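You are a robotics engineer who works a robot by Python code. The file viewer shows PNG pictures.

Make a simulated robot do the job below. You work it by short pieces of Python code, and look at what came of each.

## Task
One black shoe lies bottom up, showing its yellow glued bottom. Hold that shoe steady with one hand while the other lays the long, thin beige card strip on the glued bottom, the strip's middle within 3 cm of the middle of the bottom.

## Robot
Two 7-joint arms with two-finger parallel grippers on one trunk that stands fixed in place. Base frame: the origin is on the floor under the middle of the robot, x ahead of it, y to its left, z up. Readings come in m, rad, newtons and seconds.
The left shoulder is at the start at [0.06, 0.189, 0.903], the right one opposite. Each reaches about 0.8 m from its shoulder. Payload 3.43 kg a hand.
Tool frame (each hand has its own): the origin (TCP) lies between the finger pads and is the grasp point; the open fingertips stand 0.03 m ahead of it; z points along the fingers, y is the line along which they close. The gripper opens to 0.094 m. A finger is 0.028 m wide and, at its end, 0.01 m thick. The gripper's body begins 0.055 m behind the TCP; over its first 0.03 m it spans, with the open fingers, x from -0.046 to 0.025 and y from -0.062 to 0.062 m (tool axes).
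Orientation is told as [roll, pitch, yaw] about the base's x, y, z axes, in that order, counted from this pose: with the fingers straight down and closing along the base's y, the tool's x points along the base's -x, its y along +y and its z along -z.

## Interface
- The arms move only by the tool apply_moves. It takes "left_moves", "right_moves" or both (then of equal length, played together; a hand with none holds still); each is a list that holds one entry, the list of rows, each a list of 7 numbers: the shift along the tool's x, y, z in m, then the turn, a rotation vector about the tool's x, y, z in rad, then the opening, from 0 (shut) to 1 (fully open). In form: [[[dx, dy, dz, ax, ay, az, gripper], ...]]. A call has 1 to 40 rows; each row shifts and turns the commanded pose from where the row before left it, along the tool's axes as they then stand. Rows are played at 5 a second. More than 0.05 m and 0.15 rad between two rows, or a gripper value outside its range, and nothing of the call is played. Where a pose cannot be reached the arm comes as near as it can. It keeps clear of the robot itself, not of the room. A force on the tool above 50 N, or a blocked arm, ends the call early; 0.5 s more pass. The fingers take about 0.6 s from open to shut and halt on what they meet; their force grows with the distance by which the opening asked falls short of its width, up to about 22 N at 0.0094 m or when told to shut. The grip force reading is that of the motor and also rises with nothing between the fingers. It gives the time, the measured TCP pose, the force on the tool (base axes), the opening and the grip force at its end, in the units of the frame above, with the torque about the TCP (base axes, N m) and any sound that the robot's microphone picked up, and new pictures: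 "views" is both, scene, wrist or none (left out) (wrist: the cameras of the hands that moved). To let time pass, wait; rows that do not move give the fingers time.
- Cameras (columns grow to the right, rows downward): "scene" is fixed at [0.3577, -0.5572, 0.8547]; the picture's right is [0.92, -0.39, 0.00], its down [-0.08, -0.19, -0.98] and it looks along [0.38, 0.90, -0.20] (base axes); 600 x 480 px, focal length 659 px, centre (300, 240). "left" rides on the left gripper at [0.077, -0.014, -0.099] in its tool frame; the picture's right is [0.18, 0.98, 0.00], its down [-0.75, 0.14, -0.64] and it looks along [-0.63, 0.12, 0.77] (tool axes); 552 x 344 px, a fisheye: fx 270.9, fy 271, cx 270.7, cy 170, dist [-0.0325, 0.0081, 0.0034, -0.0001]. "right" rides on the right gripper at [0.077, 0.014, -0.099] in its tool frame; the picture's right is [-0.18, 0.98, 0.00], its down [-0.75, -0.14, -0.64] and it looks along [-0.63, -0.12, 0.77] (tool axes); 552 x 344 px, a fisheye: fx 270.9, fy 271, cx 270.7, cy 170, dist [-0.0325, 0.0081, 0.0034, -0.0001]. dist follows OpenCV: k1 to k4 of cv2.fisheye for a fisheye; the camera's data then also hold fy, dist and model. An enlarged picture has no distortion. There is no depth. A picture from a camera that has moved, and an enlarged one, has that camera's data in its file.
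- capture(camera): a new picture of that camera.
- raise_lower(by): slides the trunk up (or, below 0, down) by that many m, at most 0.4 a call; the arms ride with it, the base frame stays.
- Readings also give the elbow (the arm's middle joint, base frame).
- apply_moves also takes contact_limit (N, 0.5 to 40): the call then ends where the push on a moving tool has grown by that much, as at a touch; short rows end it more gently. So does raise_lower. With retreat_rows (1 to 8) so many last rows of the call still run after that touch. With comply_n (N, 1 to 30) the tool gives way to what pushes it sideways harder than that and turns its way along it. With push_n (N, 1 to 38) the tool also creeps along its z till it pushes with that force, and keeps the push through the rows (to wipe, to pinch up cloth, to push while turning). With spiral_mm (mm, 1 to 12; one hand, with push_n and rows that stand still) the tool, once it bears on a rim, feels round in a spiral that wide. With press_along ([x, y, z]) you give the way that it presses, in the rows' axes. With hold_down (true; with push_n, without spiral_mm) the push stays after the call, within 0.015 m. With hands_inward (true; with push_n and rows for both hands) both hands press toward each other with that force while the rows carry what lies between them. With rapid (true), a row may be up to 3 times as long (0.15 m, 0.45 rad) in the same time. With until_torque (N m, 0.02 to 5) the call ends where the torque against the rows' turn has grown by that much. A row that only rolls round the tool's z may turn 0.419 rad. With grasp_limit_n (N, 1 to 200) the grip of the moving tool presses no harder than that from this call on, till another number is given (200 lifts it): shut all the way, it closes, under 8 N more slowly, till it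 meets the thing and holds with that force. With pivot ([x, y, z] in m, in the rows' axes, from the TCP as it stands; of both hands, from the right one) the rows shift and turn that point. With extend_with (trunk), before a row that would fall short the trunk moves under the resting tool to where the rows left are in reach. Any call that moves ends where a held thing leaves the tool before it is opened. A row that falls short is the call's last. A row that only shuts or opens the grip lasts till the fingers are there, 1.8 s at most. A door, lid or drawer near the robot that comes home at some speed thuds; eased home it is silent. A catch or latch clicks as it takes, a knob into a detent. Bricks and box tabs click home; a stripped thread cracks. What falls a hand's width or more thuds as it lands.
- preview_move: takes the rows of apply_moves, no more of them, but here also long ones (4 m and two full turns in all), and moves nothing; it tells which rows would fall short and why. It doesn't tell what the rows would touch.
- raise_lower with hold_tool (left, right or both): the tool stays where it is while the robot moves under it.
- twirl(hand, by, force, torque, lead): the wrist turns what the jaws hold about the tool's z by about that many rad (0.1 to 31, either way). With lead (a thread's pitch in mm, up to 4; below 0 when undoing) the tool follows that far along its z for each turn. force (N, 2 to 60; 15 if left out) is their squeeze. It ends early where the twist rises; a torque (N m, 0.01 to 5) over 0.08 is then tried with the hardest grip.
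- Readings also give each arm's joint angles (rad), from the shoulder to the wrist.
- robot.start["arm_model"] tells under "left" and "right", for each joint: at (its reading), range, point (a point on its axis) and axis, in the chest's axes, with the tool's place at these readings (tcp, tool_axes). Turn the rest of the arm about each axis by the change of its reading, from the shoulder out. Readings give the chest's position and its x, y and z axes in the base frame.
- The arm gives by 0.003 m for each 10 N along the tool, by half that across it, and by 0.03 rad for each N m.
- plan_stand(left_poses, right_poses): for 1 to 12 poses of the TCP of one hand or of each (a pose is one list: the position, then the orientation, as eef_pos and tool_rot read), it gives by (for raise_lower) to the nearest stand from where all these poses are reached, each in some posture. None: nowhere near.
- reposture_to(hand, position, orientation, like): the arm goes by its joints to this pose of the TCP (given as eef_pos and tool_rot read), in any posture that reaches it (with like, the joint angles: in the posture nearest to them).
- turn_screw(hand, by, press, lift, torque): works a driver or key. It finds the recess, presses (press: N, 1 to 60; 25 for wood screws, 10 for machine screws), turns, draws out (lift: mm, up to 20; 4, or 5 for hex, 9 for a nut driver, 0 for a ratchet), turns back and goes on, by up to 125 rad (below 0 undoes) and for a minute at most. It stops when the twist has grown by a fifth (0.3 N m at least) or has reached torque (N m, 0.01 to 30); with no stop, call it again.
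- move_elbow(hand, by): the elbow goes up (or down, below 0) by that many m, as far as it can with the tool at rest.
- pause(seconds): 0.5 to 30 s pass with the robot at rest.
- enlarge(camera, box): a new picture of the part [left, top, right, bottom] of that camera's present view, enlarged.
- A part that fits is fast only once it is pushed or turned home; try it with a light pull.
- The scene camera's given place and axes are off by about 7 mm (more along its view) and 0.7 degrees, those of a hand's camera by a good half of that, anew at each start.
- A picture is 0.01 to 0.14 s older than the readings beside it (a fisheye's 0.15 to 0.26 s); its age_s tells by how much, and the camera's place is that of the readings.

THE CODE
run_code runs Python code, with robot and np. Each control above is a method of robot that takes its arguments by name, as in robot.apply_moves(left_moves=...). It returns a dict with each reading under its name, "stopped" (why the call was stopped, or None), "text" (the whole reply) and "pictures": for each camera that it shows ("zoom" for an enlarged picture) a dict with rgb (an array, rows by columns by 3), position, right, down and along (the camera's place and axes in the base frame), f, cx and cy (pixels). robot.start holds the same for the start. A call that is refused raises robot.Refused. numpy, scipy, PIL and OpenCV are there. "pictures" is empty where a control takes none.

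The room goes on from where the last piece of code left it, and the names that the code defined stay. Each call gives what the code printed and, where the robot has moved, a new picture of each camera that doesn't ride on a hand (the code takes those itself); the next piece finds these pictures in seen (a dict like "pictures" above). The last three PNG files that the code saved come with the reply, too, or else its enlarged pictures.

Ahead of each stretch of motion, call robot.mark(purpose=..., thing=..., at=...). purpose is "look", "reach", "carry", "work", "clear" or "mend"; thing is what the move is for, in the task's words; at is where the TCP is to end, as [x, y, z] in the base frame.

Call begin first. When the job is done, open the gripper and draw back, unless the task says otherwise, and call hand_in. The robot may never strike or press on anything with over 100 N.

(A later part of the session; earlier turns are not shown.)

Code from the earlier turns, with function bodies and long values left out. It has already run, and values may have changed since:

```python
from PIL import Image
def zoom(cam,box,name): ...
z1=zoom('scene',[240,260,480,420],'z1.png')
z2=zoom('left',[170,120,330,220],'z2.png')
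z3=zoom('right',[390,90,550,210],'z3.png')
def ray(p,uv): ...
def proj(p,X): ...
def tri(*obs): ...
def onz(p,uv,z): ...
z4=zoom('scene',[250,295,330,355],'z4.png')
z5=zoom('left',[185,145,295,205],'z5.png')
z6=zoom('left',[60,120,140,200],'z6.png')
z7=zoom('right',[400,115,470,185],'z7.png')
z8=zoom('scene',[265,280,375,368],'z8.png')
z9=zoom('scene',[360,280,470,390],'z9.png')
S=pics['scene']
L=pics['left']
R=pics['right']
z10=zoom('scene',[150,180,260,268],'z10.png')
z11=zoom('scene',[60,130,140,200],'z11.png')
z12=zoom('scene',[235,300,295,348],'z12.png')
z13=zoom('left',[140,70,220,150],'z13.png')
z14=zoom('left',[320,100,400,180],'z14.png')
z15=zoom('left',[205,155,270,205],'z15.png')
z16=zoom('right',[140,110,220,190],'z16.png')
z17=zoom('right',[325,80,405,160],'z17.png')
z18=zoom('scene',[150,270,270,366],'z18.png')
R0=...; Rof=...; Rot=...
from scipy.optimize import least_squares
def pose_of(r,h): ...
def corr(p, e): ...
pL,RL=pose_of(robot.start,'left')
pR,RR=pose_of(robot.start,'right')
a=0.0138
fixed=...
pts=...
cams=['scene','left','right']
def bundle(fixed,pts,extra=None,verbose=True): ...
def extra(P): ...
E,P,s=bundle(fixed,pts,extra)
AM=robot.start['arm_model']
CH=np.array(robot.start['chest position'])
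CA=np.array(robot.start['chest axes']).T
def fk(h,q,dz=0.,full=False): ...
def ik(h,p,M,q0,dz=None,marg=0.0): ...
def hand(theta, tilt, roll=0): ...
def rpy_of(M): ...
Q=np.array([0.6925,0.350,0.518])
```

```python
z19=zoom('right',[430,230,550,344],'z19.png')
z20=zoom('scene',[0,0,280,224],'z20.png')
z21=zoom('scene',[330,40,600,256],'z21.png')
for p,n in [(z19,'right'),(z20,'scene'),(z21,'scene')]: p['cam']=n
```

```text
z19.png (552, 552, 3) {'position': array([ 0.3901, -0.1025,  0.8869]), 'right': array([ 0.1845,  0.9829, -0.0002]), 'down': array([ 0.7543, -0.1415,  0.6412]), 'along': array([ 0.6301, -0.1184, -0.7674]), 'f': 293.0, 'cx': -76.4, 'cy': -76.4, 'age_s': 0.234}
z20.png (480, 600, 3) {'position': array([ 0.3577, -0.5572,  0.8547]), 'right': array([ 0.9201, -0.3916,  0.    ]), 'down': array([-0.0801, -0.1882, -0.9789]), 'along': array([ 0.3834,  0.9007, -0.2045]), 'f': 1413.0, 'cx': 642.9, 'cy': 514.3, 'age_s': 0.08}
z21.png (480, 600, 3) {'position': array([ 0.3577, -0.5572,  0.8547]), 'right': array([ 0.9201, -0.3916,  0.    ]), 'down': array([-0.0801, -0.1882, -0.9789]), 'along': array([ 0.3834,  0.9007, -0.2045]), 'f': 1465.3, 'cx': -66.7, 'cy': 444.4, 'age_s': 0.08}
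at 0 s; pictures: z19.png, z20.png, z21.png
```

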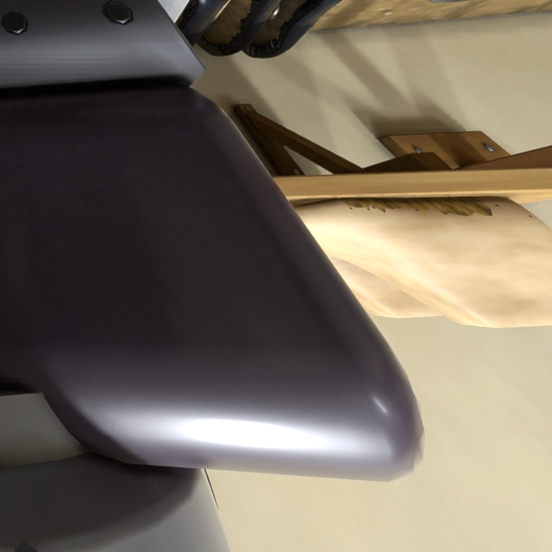

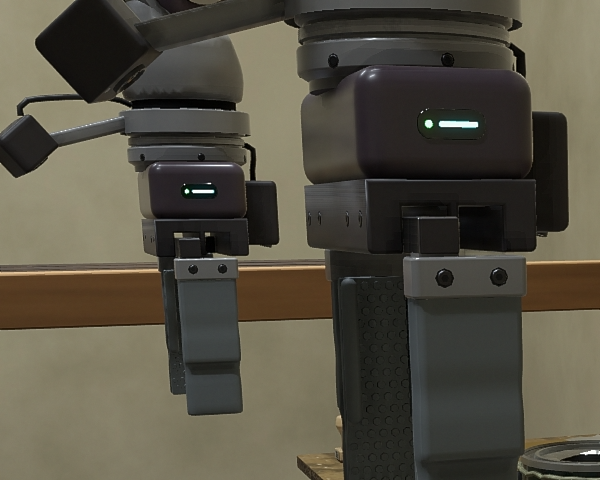

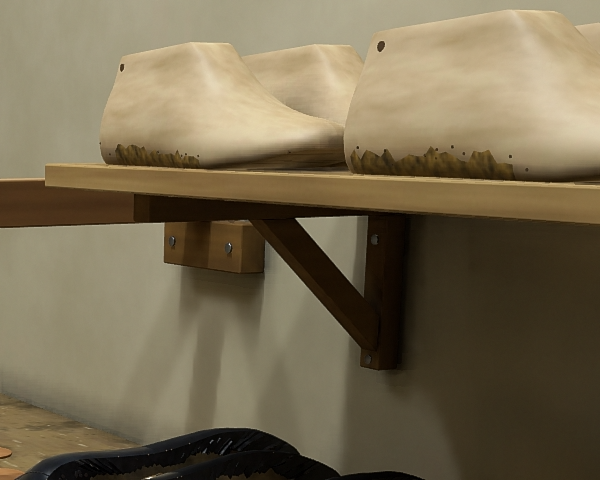

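```python
def C_(p): return corr(p,E[p['cam']])
def onax(p,uv,ax,val):
    o,d=ray(p,uv);return o+d*(val-o[ax])/d[ax]
for x in (0.8,0.85,0.9,0.95,1.0):
    print(x,'scene shelf',onax(C_(z21),(46,187),0,x),onax(C_(z21),(599,224),0,x),'right',onax(C_(z19),(285,178),0,x),onax(C_(z19),(550,170),0,x))
for uv in [(92,103),(36,40),(70,0),(152,48)]:
    print('cam housing',RR.T@(onax(C_(z20),uv,1,-0.115)-pR))
for uv in [(18,178),(0,135),(27,115),(57,147)]:
    print('cam housing L',RL.T@(onax(C_(z20),uv,1,0.28)-pL))
print('burner',tri((C_(S),(104,311)),(C_(L),(400,83))),'stove corner',tri((C_(S),(205,335)),(C_(L),(283,130))))
for uv in [(246,298),(279,305),(310,298)]: print('tin base',onz(C_(S),uv,0.517))
print('tin near',onz(C_(z3),(322,318),0.517),onz(C_(z2),(447,398),0.517))
print('toe',tri((C_(z6),(315,181)),(C_(z7),(150,178))))
for z in (0.605,0.61,0.615):
    print(z,'yellow front',onz(C_(z8),(249,255),z),'yellow back',onz(C_(z9),(354,102),z),'heel',onz(C_(z9),(452,98),z))
for name,uv in [('last front',(160,445)),('last back',(400,352))]:
    print(name,onz(C_(z9),uv,0.521))
print('bench edge',onz(C_(z6),(276,115),0.517),onz(C_(z7),(276,88),0.517),onz(C_(z5),(276,125),0.517))
for th in (18,20,22,24,26):
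    M=hand(th,45);p=Q-M@np.array([0.014,0,0.03])
    r=robot.plan_stand(left_poses=[list(p)+list(rpy_of(M))])
    print(th,p,r['text'])
```

```text
0.8 scene shelf [0.8    0.2965 0.8169] [ 0.8    -0.1485  0.8178] right [0.8    0.1564 0.8218] [0.8    0.3521 0.8227]
0.85 scene shelf [0.85   0.3931 0.8127] [ 0.85   -0.1022  0.8137] right [0.85   0.1885 0.8149] [0.85   0.4081 0.8158]
0.9 scene shelf [0.9    0.4898 0.8085] [ 0.9    -0.056   0.8096] right [0.9    0.2205 0.8079] [0.9    0.4642 0.8089]
0.95 scene shelf [0.95   0.5864 0.8043] [ 0.95   -0.0098  0.8055] right [0.95   0.2525 0.8009] [0.95   0.5202 0.802 ]
1.0 scene shelf [1.     0.683  0.8002] [1.     0.0364 0.8014] right [1.     0.2845 0.7939] [1.     0.5763 0.7951]
cam housing [ 0.0896  0.003  -0.0973]
cam housing [ 0.1027  0.003  -0.1137]
cam housing [ 0.0931  0.003  -0.1247]
cam housing [ 0.0724  0.003  -0.1128]
cam housing L [ 0.0888 -0.0222 -0.097 ]
cam housing L [ 0.0955 -0.0222 -0.1189]
cam housing L [ 0.0816 -0.0222 -0.1293]
cam housing L [ 0.0683 -0.0222 -0.1132]
burner (array([0.4621, 0.4993, 0.5214]), [0.0007, 0.0007]) stove corner (array([0.5875, 0.3464, 0.5134]), [0.0004, 0.0004])
tin base [0.6982 0.4863 0.517 ]
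tin base [0.7359 0.4261 0.517 ]
tin base [0.7989 0.4408 0.517 ]
tin near [0.7799 0.4247 0.517 ] [0.7519 0.416  0.517 ]
toe (array([0.5981, 0.0719, 0.5885]), [0.0001, 0.0001])
0.605 yellow front [0.6409 0.0814 0.605 ] yellow back [0.807  0.1002 0.605 ] heel [0.8343 0.092  0.605 ]
0.61 yellow front [0.6352 0.0685 0.61  ] yellow back [0.798 0.087 0.61 ] heel [0.8248 0.0789 0.61  ]
0.615 yellow front [0.6296 0.0557 0.615 ] yellow back [0.789  0.0738 0.615 ] heel [0.8152 0.0659 0.615 ]
last front [0.7359 0.083  0.521 ]
last back [0.8337 0.1111 0.521 ]
bench edge [0.6269 0.0121 0.517 ] [0.6228 0.1457 0.517 ] [0.6249 0.2806 0.517 ]
18 [0.689  0.3392 0.5491] by: None
20 [0.6886 0.3394 0.5491] by: None
22 [0.6883 0.3395 0.5491] by: None
24 [0.6879 0.3397 0.5491] by: None
26 [0.6875 0.3398 0.5491] by: None
at 0 s; pictures: scene
```

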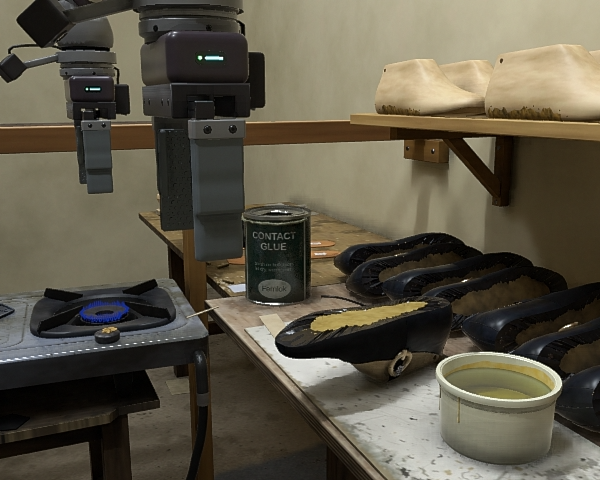

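```python
def ps(p,M,h='left'):
    r=robot.plan_stand(**{h+'_poses':[[float(v) for v in list(p)+list(rpy_of(M))]]})
    return r
print(ps(pL,RL))
import time
t0=time.time()
for th in (20,30,40,50,60,90):
    row=[]
    for t in (30,45,60):
        M=hand(th,t);p=Q-M@np.array([0.014,0,0.03])
        row.append(ps(p,M)['text'])
    print(th,row)
print(time.time()-t0)
```

```text
{'stopped': None, 'text': 'by: 0.0', 'by': 0.0, 'pictures': {}}
20 ['by: None', 'by: None', 'by: None']
30 ['by: None', 'by: -0.2', 'by: -0.2']
40 ['by: None', 'by: -0.2', 'by: -0.2']
50 ['by: -0.2', 'by: -0.2', 'by: -0.2']
60 ['by: -0.1', 'by: -0.2', 'by: -0.2']
90 ['by: -0.1', 'by: -0.2', 'by: -0.2']
2.292393207550049
at 0 s; pictures: scene
```

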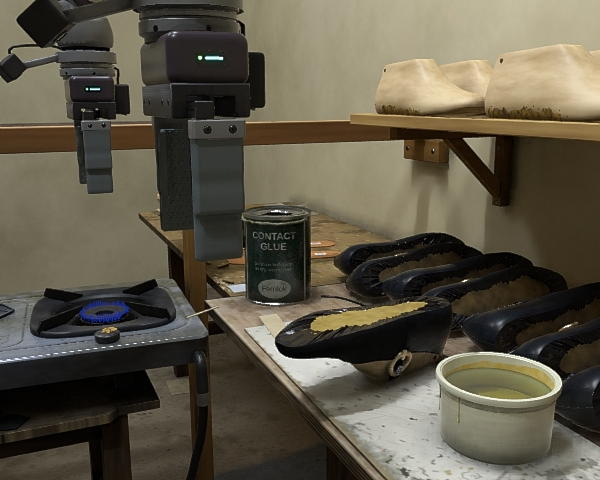

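```python
def rows_between(poses,grips):
    out=[]
    for (p0,M0),(p1,M1),g in zip(poses[:-1],poses[1:],grips):
        out.append([float(v) for v in list(M0.T@(p1-p0))+list(Rot.from_matrix(M0.T@M1).as_rotvec())+[g]])
    return out
def line(p0,M0,p1,M1,n):
    rv=Rot.from_matrix(M0.T@M1).as_rotvec()
    return [(p0+(p1-p0)*s,M0@Rot.from_rotvec(rv*s).as_matrix()) for s in np.linspace(0,1,n+1)]
for dz in (0.11,0.15):
  for th in (20,24,28,32):
    M=hand(th,45);p=Q-M@np.array([0.014,0,0.03])+[0,0,dz]
    ps_=line(pL,RL,p,M,14)
    r=robot.preview_move(left_moves=[rows_between(ps_,[1]*14)])
    print(dz,th,r['text'])
print(r.keys())
```

```text
0.11 20 left hand would fall short: row 14 (row 14: joint 6 at its end (1 is at the shoulder); short by 0.004 m and 0.017 rad; another posture of the arm reaches the last pose; with extend_with the robot looks for a place from which the rows are in reach)
0.11 24 every row is in reach
0.11 28 every row is in reach
0.11 32 every row is in reach
0.15 20 left hand would fall short: row 14 (row 14: joint 6 at its end (1 is at the shoulder); short by 0.006 m and 0.035 rad; another posture of the arm reaches the last pose; with extend_with the robot looks for a place from which the rows are in reach)
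0.15 24 every row is in reach
0.15 28 every row is in reach
0.15 32 every row is in reach
dict_keys(['stopped', 'text', 'every row is in reach', 'pictures'])
at 0 s; pictures: scene
```

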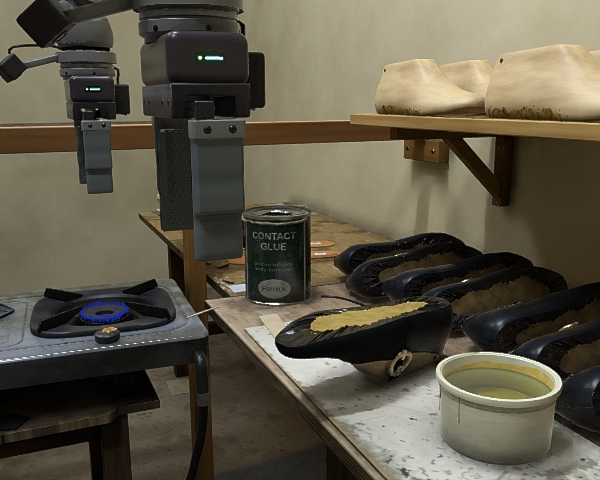

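```python
def path(keys,n,ease=True):
    # keys: list of (p,M); Bezier through position control points, slerp in blend
    ss=np.linspace(0,1,n+1)
    if ease: ss=ss*ss*(3-2*ss)
    out=[]
    for s in ss:
        k=list(keys)
        while len(k)>1:
            k=[(a[0]+(b[0]-a[0])*s,a[1]@Rot.from_rotvec(Rot.from_matrix(a[1].T@b[1]).as_rotvec()*s).as_matrix()) for a,b in zip(k[:-1],k[1:])]
        out.append(k[0])
    return out
def chk(rows):
    a=np.array(rows);return round(np.linalg.norm(a[:,:3],axis=1).max(),4),round(np.linalg.norm(a[:,3:6],axis=1).max(),3)
TIP=np.array([0.014,0,0.03])
up=np.array([0,0,0.12])
for t in (38,42,45,48):
  for ro in (0,2):
    best=None
    for th in range(26,12,-1):
        M=hand(th,t,ro);p=Q-M@TIP+up
        r=robot.preview_move(left_moves=[rows_between(line(pL,RL,p,M,14),[1]*14)])
        if r['text'].startswith('every'): best=th
        else: break
    print(t,ro,best,hand(24,t,ro)[:,1])
for t in (40,45,48):
    M=hand(102,t);p=np.array([0.782,0.085,0.612])-M@TIP+up
    print('lay',t,robot.preview_move(left_moves=[rows_between(line(pL,RL,p,M,14),[1]*14)])['text'])
MR=hand(86,80);pRt=np.array([0.635,0.074,0.595])+up
print('hold',robot.preview_move(right_moves=[rows_between(line(pR,RR,pRt,MR,14),[1]*14)])['text'])
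print('both',robot.preview_move(left_moves=[rows_between(line(pL,RL,p,M,14),[1]*14)],right_moves=[rows_between(line(pR,RR,pRt,MR,14),[1]*14)])['text'])
print('board edge',onz(C_(z5),(409,194),0.521),onz(C_(z5),(372,403),0.521))
```

```text
38 0 21 [-0.9135  0.4067  0.    ]
38 2 24 [-0.913   0.4065  0.0349]
42 0 21 [-0.9135  0.4067  0.    ]
42 2 23 [-0.913   0.4065  0.0349]
45 0 20 [-0.9135  0.4067  0.    ]
45 2 23 [-0.913   0.4065  0.0349]
48 0 21 [-0.9135  0.4067  0.    ]
48 2 23 [-0.913   0.4065  0.0349]
lay 40 every row is in reach
lay 45 every row is in reach
lay 48 every row is in reach
hold every row is in reach
both every row is in reach
board edge [0.642  0.3286 0.521 ] [0.7471 0.3324 0.521 ]
at 0 s; pictures: scene
```

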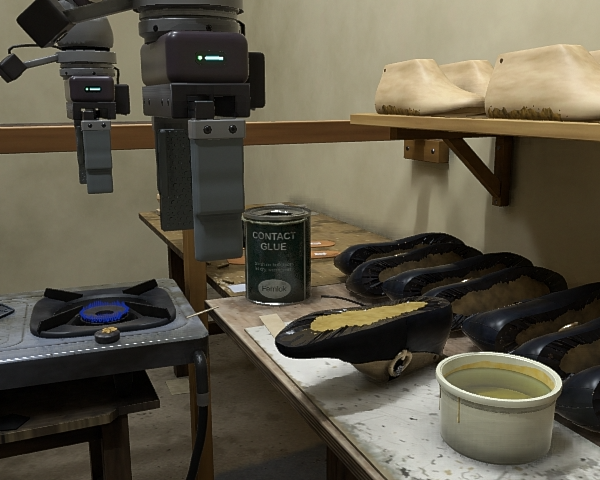

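```python
last=robot.start
def show(r):
    for k in ['t','stopped','left_eef_pos','left_tool_rot','left_wrist_force','left_opening','left_finger_force','left_joint angles','right_eef_pos','right_tool_rot','right_wrist_force','right_opening','right_finger_force','right_joint angles','chest position']:
        if k in r: print(k,r[k])
def move(**kw):
    global last
    pk={k:v for k,v in kw.items() if k in('left_moves','right_moves')}
    for k,v in pk.items(): print(k,len(v[0]),chk(v[0]))
    pv=robot.preview_move(**pk)['text']
    if not pv.startswith('every'):
        print('NOT MOVED:',pv);return None
    r=robot.apply_moves(**kw);last=r;show(r);return r
def cap(c,name=None,scale=2):
    p=robot.capture(camera=c)['pictures'][c];p['cam']=c
    if name:
        im=Image.fromarray(p['rgb']);im.resize((im.width*scale,im.height*scale),Image.LANCZOS).save(name)
    return p
def zoom(cam,box,name):
    p=robot.enlarge(camera=cam,box=[int(round(b)) for b in box])['pictures']['zoom'];p['cam']=cam
    if name: Image.fromarray(p['rgb']).save(name)
    return p
MG=hand(22,45);pG=Q-MG@TIP
hd=np.array([np.sin(np.radians(22)),np.cos(np.radians(22)),0])
P1=pG-0.03*hd+[0,0,0.045+0.12]
MR1=hand(84,42);PR1=np.array([0.525,0.03,0.77])
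n=17
lr=rows_between(path([(pL,RL),(P1,MG)],n),list(np.linspace(1,0.55,n)))
rr=rows_between(path([(pR,RR),(PR1,MR1)],n),[1]*n)
robot.mark(purpose='reach',thing='beige card strip (left hand) and upturned black shoe (right hand)',at=[float(v) for v in P1])
r=move(left_moves=[lr],right_moves=[rr])
L1=cap('left','L1.png');R1=cap('right','R1.png')
```

```text
left_moves 17 (np.float64(0.0213), np.float64(0.123))
right_moves 17 (np.float64(0.0141), np.float64(0.065))
t 5.0
stopped None
left_eef_pos [0.677, 0.3099, 0.7152]
left_tool_rot [0.002, -0.784, 1.187]
left_wrist_force [-0.8, 0.7, 0.1]
left_opening 0.0522
left_finger_force 0.0
left_joint angles [-0.023, 1.173, 0.187, 0.731, -0.934, 0.965, 1.737]
right_eef_pos [0.524, 0.0306, 0.7711]
right_tool_rot [-0.001, -0.735, 0.105]
right_wrist_force [0.4, -1.2, 0.1]
right_opening 0.0942
right_finger_force 0.1
right_joint angles [-0.562, 0.014, 1.222, 1.087, -1.168, 0.33, 1.496]
chest position [0.0025, -0.0004, 0.9047]
at 5 s; pictures: scene, L1.png, R1.png
```

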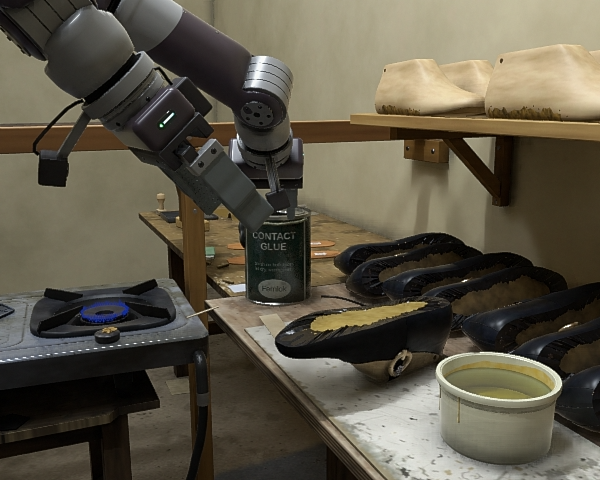

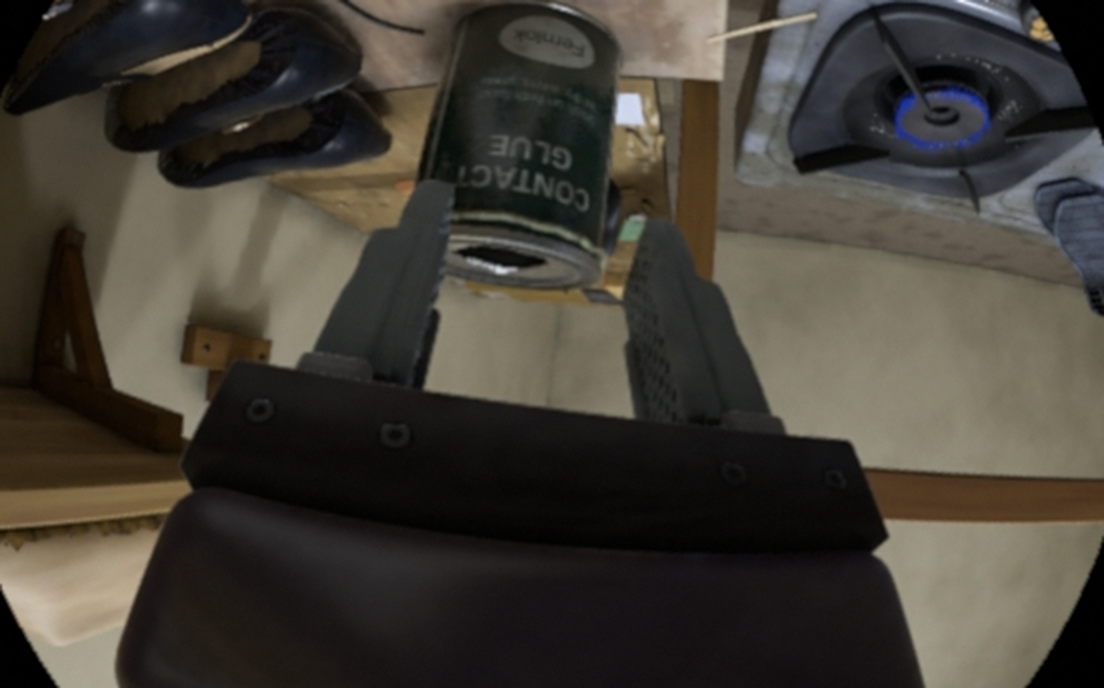

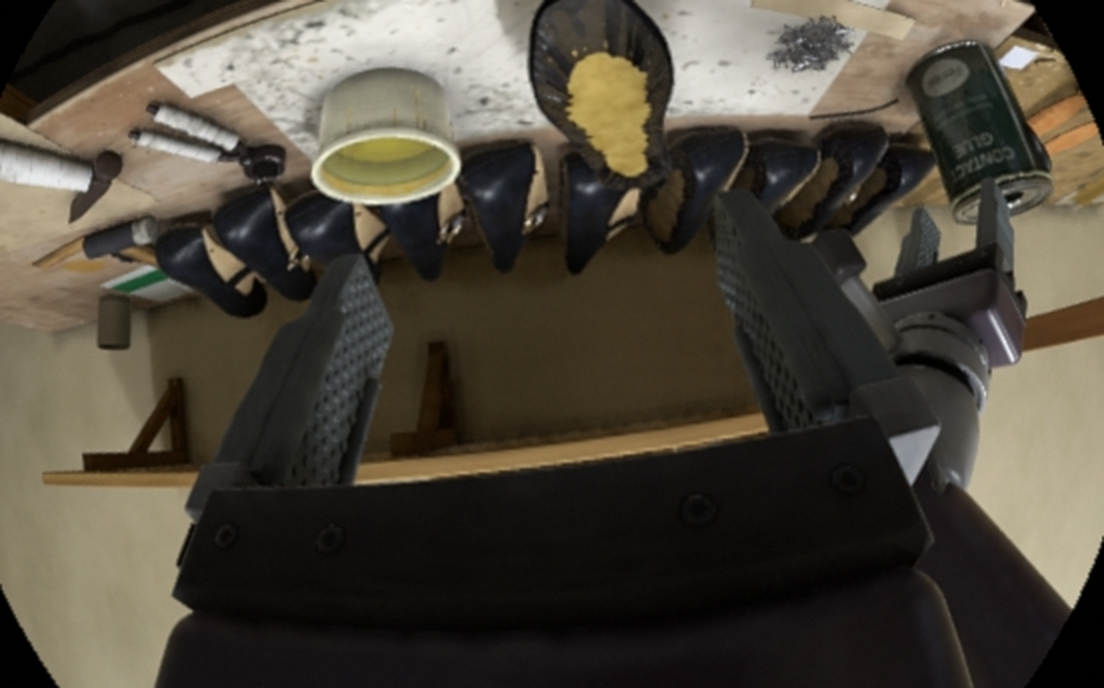

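```python
y1=zoom('right',[245,0,355,105],'y1.png')
y1b=zoom('right',[360,0,470,70],None)
robot.mark(purpose='reach',thing='beige card strip (left hand) and upturned black shoe (right hand)',at=[float(v) for v in P1-[0,0,0.12]])
r=robot.raise_lower(by=-0.12);last=r;show(r)
L2=cap('left','L2.png');R2=cap('right','R2.png')
```

```text
t 8.2
stopped None
left_eef_pos [0.6764, 0.31, 0.5962]
left_tool_rot [0.001, -0.784, 1.187]
left_wrist_force [-0.7, -0.2, 0.6]
left_opening 0.0522
left_finger_force 0.0
left_joint angles [-0.023, 1.182, 0.169, 0.749, -0.939, 0.96, 1.745]
right_eef_pos [0.524, 0.0288, 0.6518]
right_tool_rot [0.0, -0.736, 0.106]
right_wrist_force [-0.8, -0.6, -0.1]
right_opening 0.0942
right_finger_force 0.0
right_joint angles [-0.56, 0.007, 1.251, 1.065, -1.164, 0.33, 1.491]
chest position [0.0019, -0.0004, 0.7883]
at 8 s; pictures: scene, y1.png, L2.png, R2.png
```

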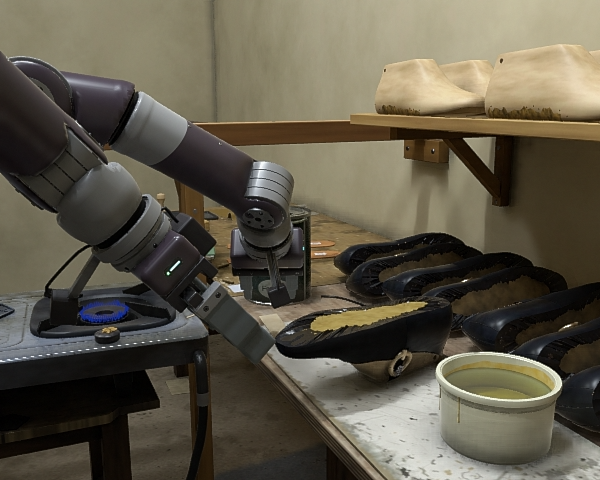

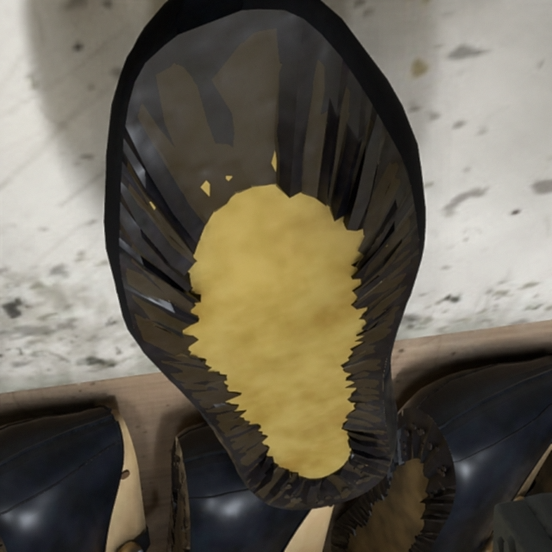

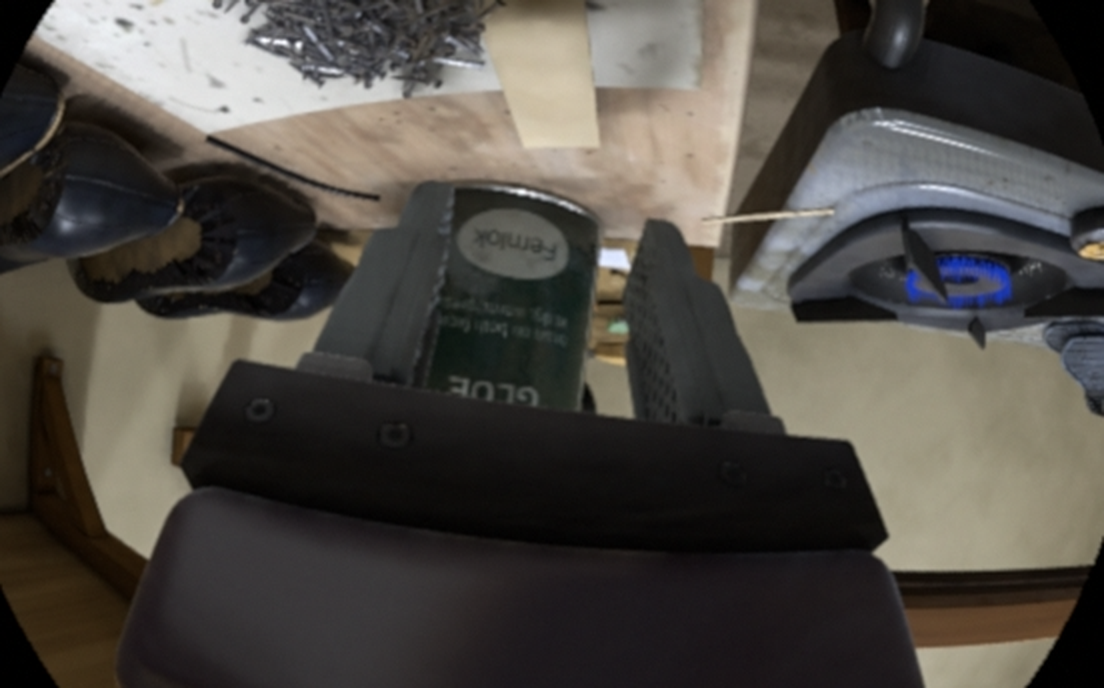

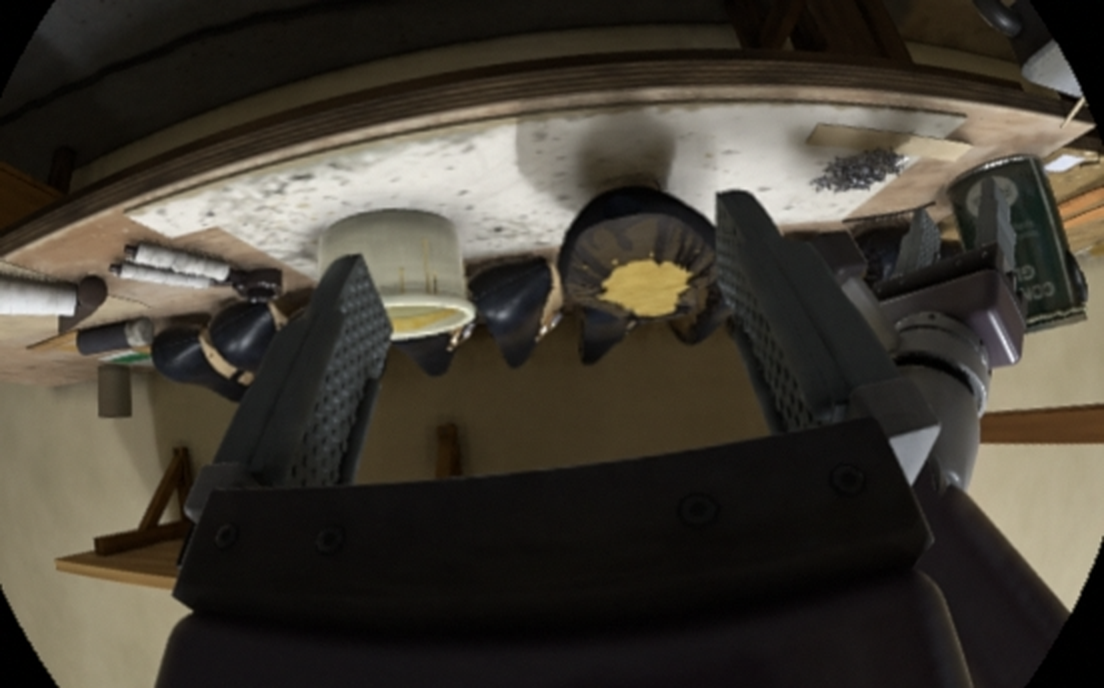

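```python
y2=zoom('left',[225,0,365,110],'y2.png')
y3=zoom('right',[270,80,370,180],'y3.png')
y4=zoom('right',[395,35,505,105],'y4.png')
for k in ['A','B','C','D','board','s1','s2','bench','cable','fl1','fl2']:
    print(k,proj(C_(y2),P[k]),proj(C_(y3),P[k]),proj(C_(y4),P[k]),proj(C_(y1),P[k]),2*proj(C_(L2),P[k]),2*proj(C_(L1),P[k]))
```

```text
A [   97.3646 -2097.2794] [ 848.0611 -165.3371] [ 68.1626 307.5703] [ 695.5183 -110.0775] [ 522.7895 -335.9473] [ 588.0284 -392.5645]
B [ -465.6056 -1442.4602] [786.5575 -87.4728] [ 40.4514 342.653 ] [658.4685 -17.2026] [ 359.9204 -271.3848] [ 499.5464 -368.2174]
C [264.3618 367.6773] [1562.6023 -210.681 ] [390.108 287.14 ] [1224.6293 -121.9469] [593.9549 136.5852] [615.232  -62.3695]
D [136.7031 373.1669] [1432.0888 -127.4147] [331.3035 324.6567] [1138.8845  -26.2578] [518.948  138.9418] [555.9129 -55.4244]
board [457.7319 232.4785] [1562.2342 -321.2107] [389.9421 237.3396] [1208.2839 -254.7551] [696.2467  76.2598] [ 688.9888 -128.2151]
s1 [710.7169 463.4567] [2760.5781 -775.9017] [929.8708  32.4729] [2020.2451 -718.0593] [830.929 204.486] [809.9975  12.0174]
s2 [444.6669 505.6221] [2294.4554 -439.9707] [719.8535 183.8308] [1738.167  -350.4891] [700.538  216.9582] [703.2158  38.8021]
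bench [470.2717 547.302 ] [2659.4052 -538.8208] [884.2861 139.2926] [1995.7127 -440.9299] [715.723  241.4969] [718.0873  78.0825]
cable [-114.2053  462.6507] [1289.9846   45.5013] [267.2767 402.5662] [1057.7392  188.8956] [373.1095 193.4664] [418.0203  33.1641]
fl1 [379.437  934.4989] [209.0812 280.0117] [-219.7377  508.2277] [220.9617 164.2989] [-2081.8822 -2485.0973] [  412.0939 -1269.8999]
fl2 [366.1778 934.3797] [242.1478 275.1537] [-204.8391  506.0389] [244.4311 157.4536] [-2023.3402 -2611.8171] [  444.9144 -1238.0206]
at 8 s; pictures: y2.png, y3.png, y4.png
```

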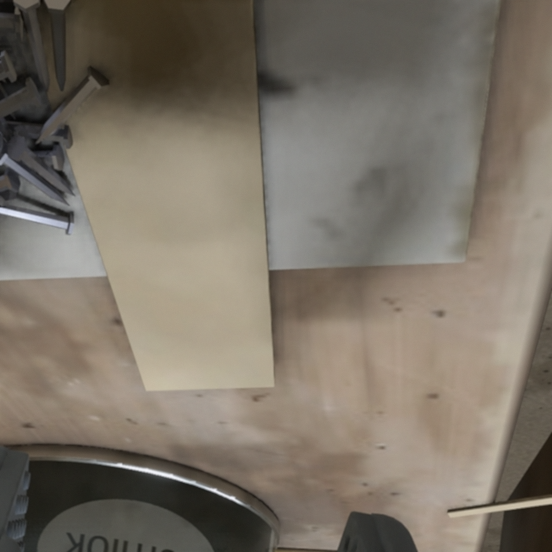

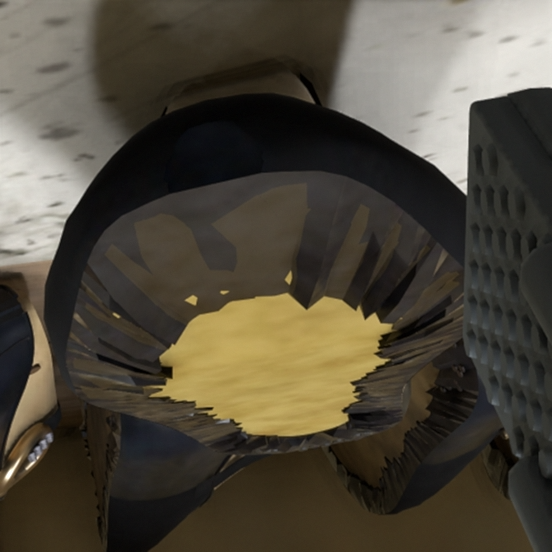

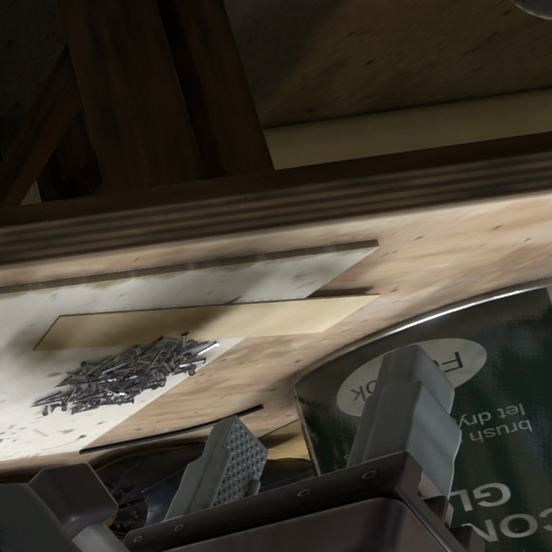

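```python
def h2(u,v): return ((u+0.5)/2-0.5,(v+0.5)/2-0.5)
pts['C']+=[(y2,(274,387)),(y4,(379,294))];pts['D']+=[(y2,(146,390)),(y4,(321,332))]
pts['board']+=[(y2,(466,262)),(y4,(378,246))];pts['A']+=[(y4,(60,315))];pts['B']+=[(y4,(35,349))]
pts['s2']+=[(y2,(449,513)),(L1,h2(709,41))];pts['s1']+=[(L2,h2(833,212)),(L1,h2(816,16))]
pts['bench']+=[(L2,h2(716,246)),(L1,h2(723,80))];pts['cable']+=[(L2,h2(378,198)),(L1,h2(424,32)),(y4,(262,407)),(R1,h2(897,101))]
pts['fl1']+=[(y1,(206,188)),(y3,(192,300))];pts['fl2']+=[(y1,(229,178)),(y3,(225,293))]
pts['fl3']=[(z4,(410,276)),(y1,(274,160)),(y3,(288,278))]
E,P,s=bundle(fixed,pts,extra)
print(np.round(s.fun,1))
print('len',np.linalg.norm(P['A']-P['C']),np.linalg.norm(P['B']-P['D']),'w',np.linalg.norm(P['A']-P['B']),np.linalg.norm(P['C']-P['D']))
for n in pts:
    print(n,[tuple(np.round((proj(C_(p),P[n])-uv)/p['f']*np.linalg.norm(P[n]-p['position'])*1000,1)) for p,uv in pts[n]].__repr__().replace('np.float64',''))
```

```text
cost 79.80368689587499 max 5.459860510270836
{'scene': array([ 0.0008,  0.0022,  0.0057, -0.0015, -0.0033,  0.0009]), 'left': array([ 0.0019,  0.003 , -0.0002, -0.0066, -0.0123, -0.0075]), 'right': array([ 0.0001, -0.0014,  0.0055,  0.0066, -0.0041,  0.0065])}
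A [0.6587 0.2055 0.5268]
B [0.686  0.2082 0.5269]
C [0.6779 0.3644 0.5276]
D [0.7074 0.3666 0.5277]
board [0.6415 0.3255 0.5262]
s1 [0.5787 0.418  0.5229]
s2 [0.6385 0.4513 0.5233]
scrap [0.7464 0.152  0.0083]
fl1 [0.6391 0.0644 0.6052]
fl2 [0.6373 0.07   0.6052]
bench [0.6291 0.4976 0.5211]
cable [0.812  0.4277 0.5257]
fl3 [0.6335 0.0806 0.6052]
[ 0.2  0.4  1.1 -0.2 -0.4  0.1  0.6  1.  -0.1 -1.2 -2.3 -1.4  0.  -0.5
  1.8  1.2 -0.8  1.2  3.6  1.2  3.1  1.1  0.   0.1 -0.3  0.3  0.2 -0.3
  0.8  0.4 -5.4  0.2 -5.5 -3.   0.4 -0.2 -1.2  0.   0.  -0.   1.   0.1
 -0.7  0.5  0.1  0.1 -0.6 -1.1 -0.4  0.5  1.   1.2 -0.1 -1.2  0.2  0.1
  0.2  1.3 -0.4  0.5 -0.2 -0.9 -0.5 -0.  -1.  -1.7  2.1  0.9 -0.4 -0.2
 -0.2 -0.2 -0.7  0.  -1.6 -1.   2.3  0.  -0.4  1.3  0.7 -0.1 -0.5 -0.5
 -0.5 -3.   2.1  1.1  1.   1.1 -0.9 -0.7  0.2 -0.1  1.6  0.6 -1.2  0.1
  0.9 -0.1 -1.6 -0.3 -1.  -0.4  0.8  1.  -1.2  0.4  0.5 -1.9  0.   1.7
  0.6  0.2 -0.2  0.5  0.2 -1.1 -0.   0.7  0.9 -0.1  0.1 -0.7  0.3 -0.4
 -0.1  0.6  0.4 -0.3 -0.7 -0.3  2.   1.  -1.5  1.2 -0.5  0.4  0.1 -2.1
 -0.9  0.2 -0.7  0.2 -0.1  0.5  1.2 -1.1  0.6  0.1  0.1 -0.6  0.   0.6
 -0.9 -0.6  0.7  0.8 -1.1  0.8]
len 0.16005921342725096 0.15981556406330372 w 0.02735545264657146 0.029557709339075575
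A [((-0.6), (-1.0)), ((-0.4), (0.5)), ((0.7), (0.8))]
B [((-0.1), (-1.2)), ((0.2), (0.1)), ((0.2), (0.9))]
C [((-0.4), (0.5)), ((-0.3), (-1.2)), ((-0.6), (-0.0)), ((-0.4), (-0.7)), ((1.9), (0.9))]
D [((-0.4), (-0.2)), ((-0.2), (-0.3)), ((-0.9), (0.0)), ((-0.6), (-0.4)), ((2.2), (0.0))]
board [((-0.4), (1.1)), ((0.9), (-0.1)), ((-0.5), (-0.5)), ((-0.2), (-1.0)), ((1.7), (0.9))]
s1 [((0.8), (1.0)), ((-1.2), (-0.9)), ((0.2), (-0.1)), ((0.8), (0.3)), ((-0.8), (0.1))]
s2 [((0.8), (-0.1)), ((-2.2), (-0.5)), ((-1.3), (-0.5)), ((0.4), (0.5)), ((-0.8), (0.2))]
scrap [((0.9), (-3.6)), ((0.1), (3.4))]
fl1 [((0.5), (0.2)), ((-0.1), (0.4)), ((0.1), (-0.7)), ((-0.0), (0.3))]
fl2 [((0.8), (-0.1)), ((0.1), (-0.6)), ((0.2), (-0.3)), ((-0.1), (0.3))]
bench [((0.6), (-0.4)), ((-1.1), (-0.5)), ((1.3), (0.6)), ((-1.2), (0.9))]
cable [((-0.7), (0.5)), ((0.2), (-3.2)), ((-0.5), (0.1)), ((-0.5), (0.2)), ((-0.1), (0.6)), ((1.5), (-1.3))]
fl3 [((0.5), (0.1)), ((0.1), (-0.4)), ((0.0), (0.3))]
at 8 s; pictures: none, as the robot has not moved
```

```python
def key(p): return (p['cam'],)+tuple(np.round(p['position'],4))
fing=[(z13,(357,163),'L',1,-1),(z13,(364,418),'L',-1,-1),(z14,(243,147),'L',1,1),(z14,(139,378),'L',-1,1),
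(z16,(299,141),'R',1,-1),(z16,(409,375),'R',-1,-1),(z17,(209,155),'R',1,1),(z17,(203,430),'R',-1,1)]
def bundle2(pts,extra=None,sp=0.001,sr=0.003):
    names=list(pts)
    keys=sorted({key(p) for n in names for p,_ in pts[n] if p['cam']!='scene'})
    nk=len(keys)
    x0=np.concatenate([np.zeros(18+3+3+6*nk)]+[tri(*pts[n])[0] for n in names])
    o=24+6*nk
    def un(x):
        return ({c:x[6*i:6*i+6] for i,c in enumerate(cams)},dict(zip(cams,x[18:21])),x[21:24],
                {k:x[24+6*i:30+6*i] for i,k in enumerate(keys)},{n:x[o+3*i:o+3+3*i] for i,n in enumerate(names)})
    def res(x):
        E,F,G,K,P=un(x);r=[];cache={}
        def cc(p,pose=True):
            if (id(p),pose) not in cache:
                q=corr(p,E[p['cam']]+(K.get(key(p),0) if pose else 0));q['f']=p['f']*(1+F[p['cam']])
                if 'fy' in q:q['fy']=p['fy']*(1+F[p['cam']])
                cache[(id(p),pose)]=q
            return cache[(id(p),pose)]
        for c in cams:
            s=1 if c=='scene' else 0.6
            r+=list(E[c][:3]/(0.005*s))+list(E[c][3:]/(0.009*s))+[F[c]/0.005]
        r+=list(G/0.001)
        for k in keys: r+=list(K[k][:3]/sp)+list(K[k][3:]/sr)
        for p,uv,h,sx,sy in fing:
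            X=(pL if h=='L' else pR)+(RL if h=='L' else RR)@np.array([sx*(0.0138+G[0]),sy*(0.047+G[1]),0.03+G[2]])
            q=cc(p,False);r+=list((proj(q,X)-uv)/p['f']*0.15/0.0003)
        for p,uv,X,w in fixed[8:]:
            q=cc(p);d=np.linalg.norm(X-q['position']);r+=list((proj(q,X)-uv)/p['f']*d/0.0012)
        for n in names:
            for p,uv in pts[n]:
                r+=list((proj(cc(p),P[n])-uv)/p['f']/(0.0008 if p['cam']=='scene' else 0.002))
        if extra: r+=extra(P)
        return np.array(r)
    s=least_squares(res,x0,x_scale=0.005,loss='soft_l1',f_scale=2,max_nfev=40)
    return un(s.x)+(s,)
E,F,G,K,P,s=bundle2(pts,extra)
print(s.cost,np.abs(s.fun).max());print(E,F,G)
for k in K: print(k[0],np.array(k[1:]),K[k])
for n in P: print(n,P[n])
def C_(p):
    q=corr(p,E[p['cam']]+K.get(key(p),0));q['f']=p['f']*(1+F[p['cam']])
    if 'fy' in q:q['fy']=p['fy']*(1+F[p['cam']])
    return q
```

```text
25.403716760631085 2.528474721286396
{'scene': array([ 0.0012,  0.001 ,  0.0053, -0.0039, -0.0046,  0.0034]), 'left': array([ 0.0011,  0.0038, -0.0033, -0.0056, -0.0042, -0.0057]), 'right': array([-0.0009, -0.002 ,  0.0036,  0.0031, -0.0022,  0.0018])} {'scene': np.float64(0.0015475524259490206), 'left': np.float64(0.001954876686094607), 'right': np.float64(0.0008886004220719518)} [0.0003 0.0016 0.0002]
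left [0.3664 0.2866 0.876 ] [-0.0007 -0.0003 -0.0001  0.0026 -0.0031  0.0004]
left [0.6421 0.1877 0.7315] [-0.0009  0.0001  0.0007 -0.0016 -0.0022 -0.0016]
left [0.6422 0.1905 0.6131] [-0.0007 -0.0007 -0.0008 -0.0007  0.0004 -0.0001]
right [ 0.3901 -0.1025  0.8869] [ 0.0003 -0.      0.0004 -0.0007 -0.0019 -0.0004]
right [0.4002 0.0313 0.6733] [ 0.0003  0.0001 -0.0003  0.0003  0.0005  0.0021]
right [0.4017 0.0316 0.7936] [ 0.0004 -0.0002 -0.0005  0.0013  0.0025  0.0012]
A [0.6583 0.2059 0.5257]
B [0.6857 0.2087 0.5257]
C [0.6776 0.3656 0.526 ]
D [0.7075 0.368  0.526 ]
board [0.6405 0.3258 0.5247]
s1 [0.577  0.4179 0.5219]
s2 [0.6373 0.4521 0.5219]
scrap [ 0.7495  0.1526 -0.0023]
fl1 [0.6375 0.0643 0.6052]
fl2 [0.6356 0.0698 0.6052]
bench [0.6275 0.4977 0.5199]
cable [0.8131 0.4303 0.524 ]
fl3 [0.6319 0.0804 0.6051]
at 8 s; pictures: none, as the robot has not moved
```

```python
Y1,Y3,Z8,Z9,Z4=[C_(p) for p in (y1,y3,z8,z9,z4)]
print('yellow back',tri((Y1,(312,479)),(Y3,(290,436)),(Z9,(354,102))))
print('heel',tri((Y1,(312,508)),(Z9,(450,93))))
print('yellow front',tri((Y1,(266,185)),(Y3,(280,294)),(Z8,(250,250))))
print('notch',tri((Y1,(291,197)),(Y3,(309,308))))
print('right pt',tri((Y1,(364,231)),(Y3,(392,325))))
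print('left pt',tri((Y1,(182,332)),(Y3,(149,396))))
print('toe sole edge',tri((Y1,(265,10)),(Y3,(280,171))))
print('patch',tri((Y1,(276,30)),(Y3,(307,184))),tri((Y1,(170,66)),(Y3,(155,214))))
outl=[(165,3),(135,40),(117,85),(108,150),(105,230),(112,280),(130,333),(165,375),(215,425),(245,485),(275,507),(320,508),(375,490),(392,450),(392,360),(410,290),(426,225),(420,160),(400,105),(365,50),(322,2)]
for uv in outl:
    print(uv,onz(Y1,uv,0.597 if uv[1]<300 else 0.608))
yel=[(266,185),(225,205),(195,250),(190,290),(185,332),(225,385),(262,440),(275,465),(312,479),(348,460),(352,400),(362,320),(362,235),(325,200)]
print(np.array([onz(Y1,uv,0.608) for uv in yel]))
```

```text
yellow back (array([0.8128, 0.1133, 0.6028]), [0.0007, 0.0009, 0.0002])
heel (array([0.8502, 0.1196, 0.5992]), [0.0, 0.0])
yellow front (array([0.6384, 0.0795, 0.6071]), [0.001, 0.0011, 0.0018])
notch (array([0.6403, 0.085 , 0.6088]), [0.0, 0.0])
right pt (array([0.6549, 0.1043, 0.6103]), [0.0011, 0.0011])
left pt (array([0.6864, 0.0586, 0.6112]), [0.0006, 0.0006])
toe sole edge (array([0.5977, 0.0753, 0.5986]), [0.0009, 0.0009])
patch (array([0.6013, 0.0788, 0.5999]), [0.0001, 0.0001]) (array([0.6072, 0.0562, 0.5994]), [0.0001, 0.0001])
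(165, 3) [0.5942 0.0555 0.597 ]
(135, 40) [0.6019 0.049  0.597 ]
(117, 85) [0.6127 0.0446 0.597 ]
(108, 150) [0.631  0.0415 0.597 ]
(105, 230) [0.6583 0.0391 0.597 ]
(112, 280) [0.6791 0.0398 0.597 ]
(130, 333) [0.6884 0.0432 0.608 ]
(165, 375) [0.713  0.0534 0.608 ]
(215, 425) [0.7486 0.0707 0.608 ]
(245, 485) [0.7991 0.0848 0.608 ]
(275, 507) [0.8237 0.0992 0.608 ]
(320, 508) [0.8309 0.1191 0.608 ]
(375, 490) [0.8201 0.1405 0.608 ]
(392, 450) [0.7859 0.1404 0.608 ]
(392, 360) [0.7223 0.1271 0.608 ]
(410, 290) [0.7031 0.1305 0.597 ]
(426, 225) [0.6741 0.1284 0.597 ]
(420, 160) [0.6487 0.1208 0.597 ]
(400, 105) [0.6297 0.1115 0.597 ]
(365, 50) [0.6127 0.1001 0.597 ]
(322, 2) [0.5991 0.0885 0.597 ]
[[0.6361 0.0785 0.608 ]
 [0.641  0.0687 0.608 ]
 [0.6561 0.0616 0.608 ]
 [0.6723 0.0606 0.608 ]
 [0.6916 0.0594 0.608 ]
 [0.7236 0.073  0.608 ]
 [0.7641 0.0885 0.608 ]
 [0.7853 0.0954 0.608 ]
 [0.8018 0.1118 0.608 ]
 [0.7893 0.1241 0.608 ]
 [0.7442 0.1179 0.608 ]
 [0.6978 0.113  0.608 ]
 [0.6593 0.1061 0.608 ]
 [0.6441 0.094  0.608 ]]
at 8 s; pictures: none, as the robot has not moved
```

```python
pl,Ml=pose_of(last,'left');pr,Mr=pose_of(last,'right')
Q=np.array([0.690,0.348,0.5205])
for t in (42,45):
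  for ro in (0,-1,-2):
    best=None
    for th in np.arange(23,12,-0.5):
        M=hand(th,t,ro);p=Q-M@TIP
        ps_=path([(pl,Ml),(p+[0,0,0.008],M)],8)+[(p,M)]
        r=robot.preview_move(left_moves=[rows_between(ps_,[0.55]*9)])
        if r['text'].startswith('every'): best=th
        else: break
    print(t,ro,best,r['text'][:140])
```

```text
42 0 20.5 left hand would fall short: row 8 (row 8: joint 6 at its end (1 is at the shoulder); short by 0.003 m and 0.0 rad; another posture of the ar
42 -1 19.0 left hand would fall short: row 7 (row 7: joint 6 at its end (1 is at the shoulder); short by 0.006 m and 0.017 rad; another posture of the 
42 -2 18.0 left hand would fall short: row 7 (row 7: joint 6 at its end (1 is at the shoulder); short by 0.004 m and 0.0 rad; another posture of the ar
45 0 20.0 left hand would fall short: row 7 (row 7: joint 6 at its end (1 is at the shoulder); short by 0.006 m and 0.0 rad; another posture of the ar
45 -1 19.0 left hand would fall short: row 7 (row 7: joint 6 at its end (1 is at the shoulder); short by 0.006 m and 0.0 rad; another posture of the ar
45 -2 18.0 left hand would fall short: row 7 (row 7: joint 6 at its end (1 is at the shoulder); short by 0.005 m and 0.017 rad; another posture of the
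at 8 s; pictures: scene
```

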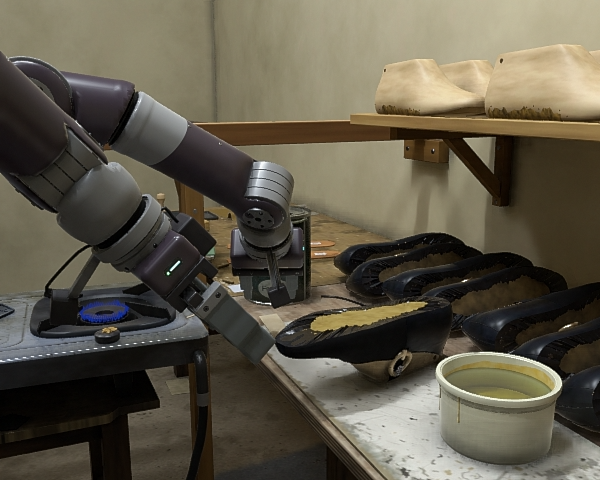

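```python
MG=hand(22,45,-0.7);pG=Q-MG@TIP
hs=np.radians(10);U=np.array([np.cos(hs),np.sin(hs),0]);V=np.array([-np.sin(hs),np.cos(hs),0])
MH=hand(80,80)
tipH=np.array([0.597,0.075,0.593])+0.048*np.array([0.988,0.156,0])-0.0046*np.array([-0.156,0.988,0])
pH=tipH-MH@np.array([0,0,0.03])
pH0=pH-0.068*MH[:,2]
print(pH,pH0)
n=10
lr=rows_between(path([(pl,Ml),(pG+[0,0,0.035],MG),(pG+[0,0,0.008],MG)],n),[0.55]*n)
rr=rows_between(path([(pr,Mr),(pH0,MH)],n),[1]*n)
robot.mark(purpose='reach',thing='beige card strip (left hand) and toe of the upturned black shoe (right hand)',at=[float(v) for v in pG+[0,0,0.008]])
r=move(left_moves=[lr],right_moves=[rr])
L3=cap('left','L3.png');R3=cap('right','R3.png')
y5=zoom('left',[205,30,355,170],'y5.png')
```

```text
[0.616  0.0728 0.5982] [0.5501 0.0612 0.61  ]
left_moves 10 (np.float64(0.0071), np.float64(0.003))
right_moves 10 (np.float64(0.0087), np.float64(0.098))
t 10.6
stopped None
left_eef_pos [0.686, 0.3386, 0.5571]
left_tool_rot [-0.018, -0.788, 1.205]
left_wrist_force [-0.3, -0.5, 0.6]
left_opening 0.0522
left_finger_force 0.2
left_joint angles [0.026, 1.349, 0.105, 0.641, -0.948, 0.922, 1.723]
right_eef_pos [0.5504, 0.0627, 0.6092]
right_tool_rot [0.011, -1.391, 0.164]
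right_wrist_force [0.3, 0.8, 0.1]
right_opening 0.0942
right_finger_force 0.1
right_joint angles [-0.639, 0.318, 1.587, 0.679, -2.55, 0.908, 2.838]
chest position [0.0022, -0.0002, 0.7893]
at 11 s; pictures: scene, L3.png, R3.png, y5.png
```

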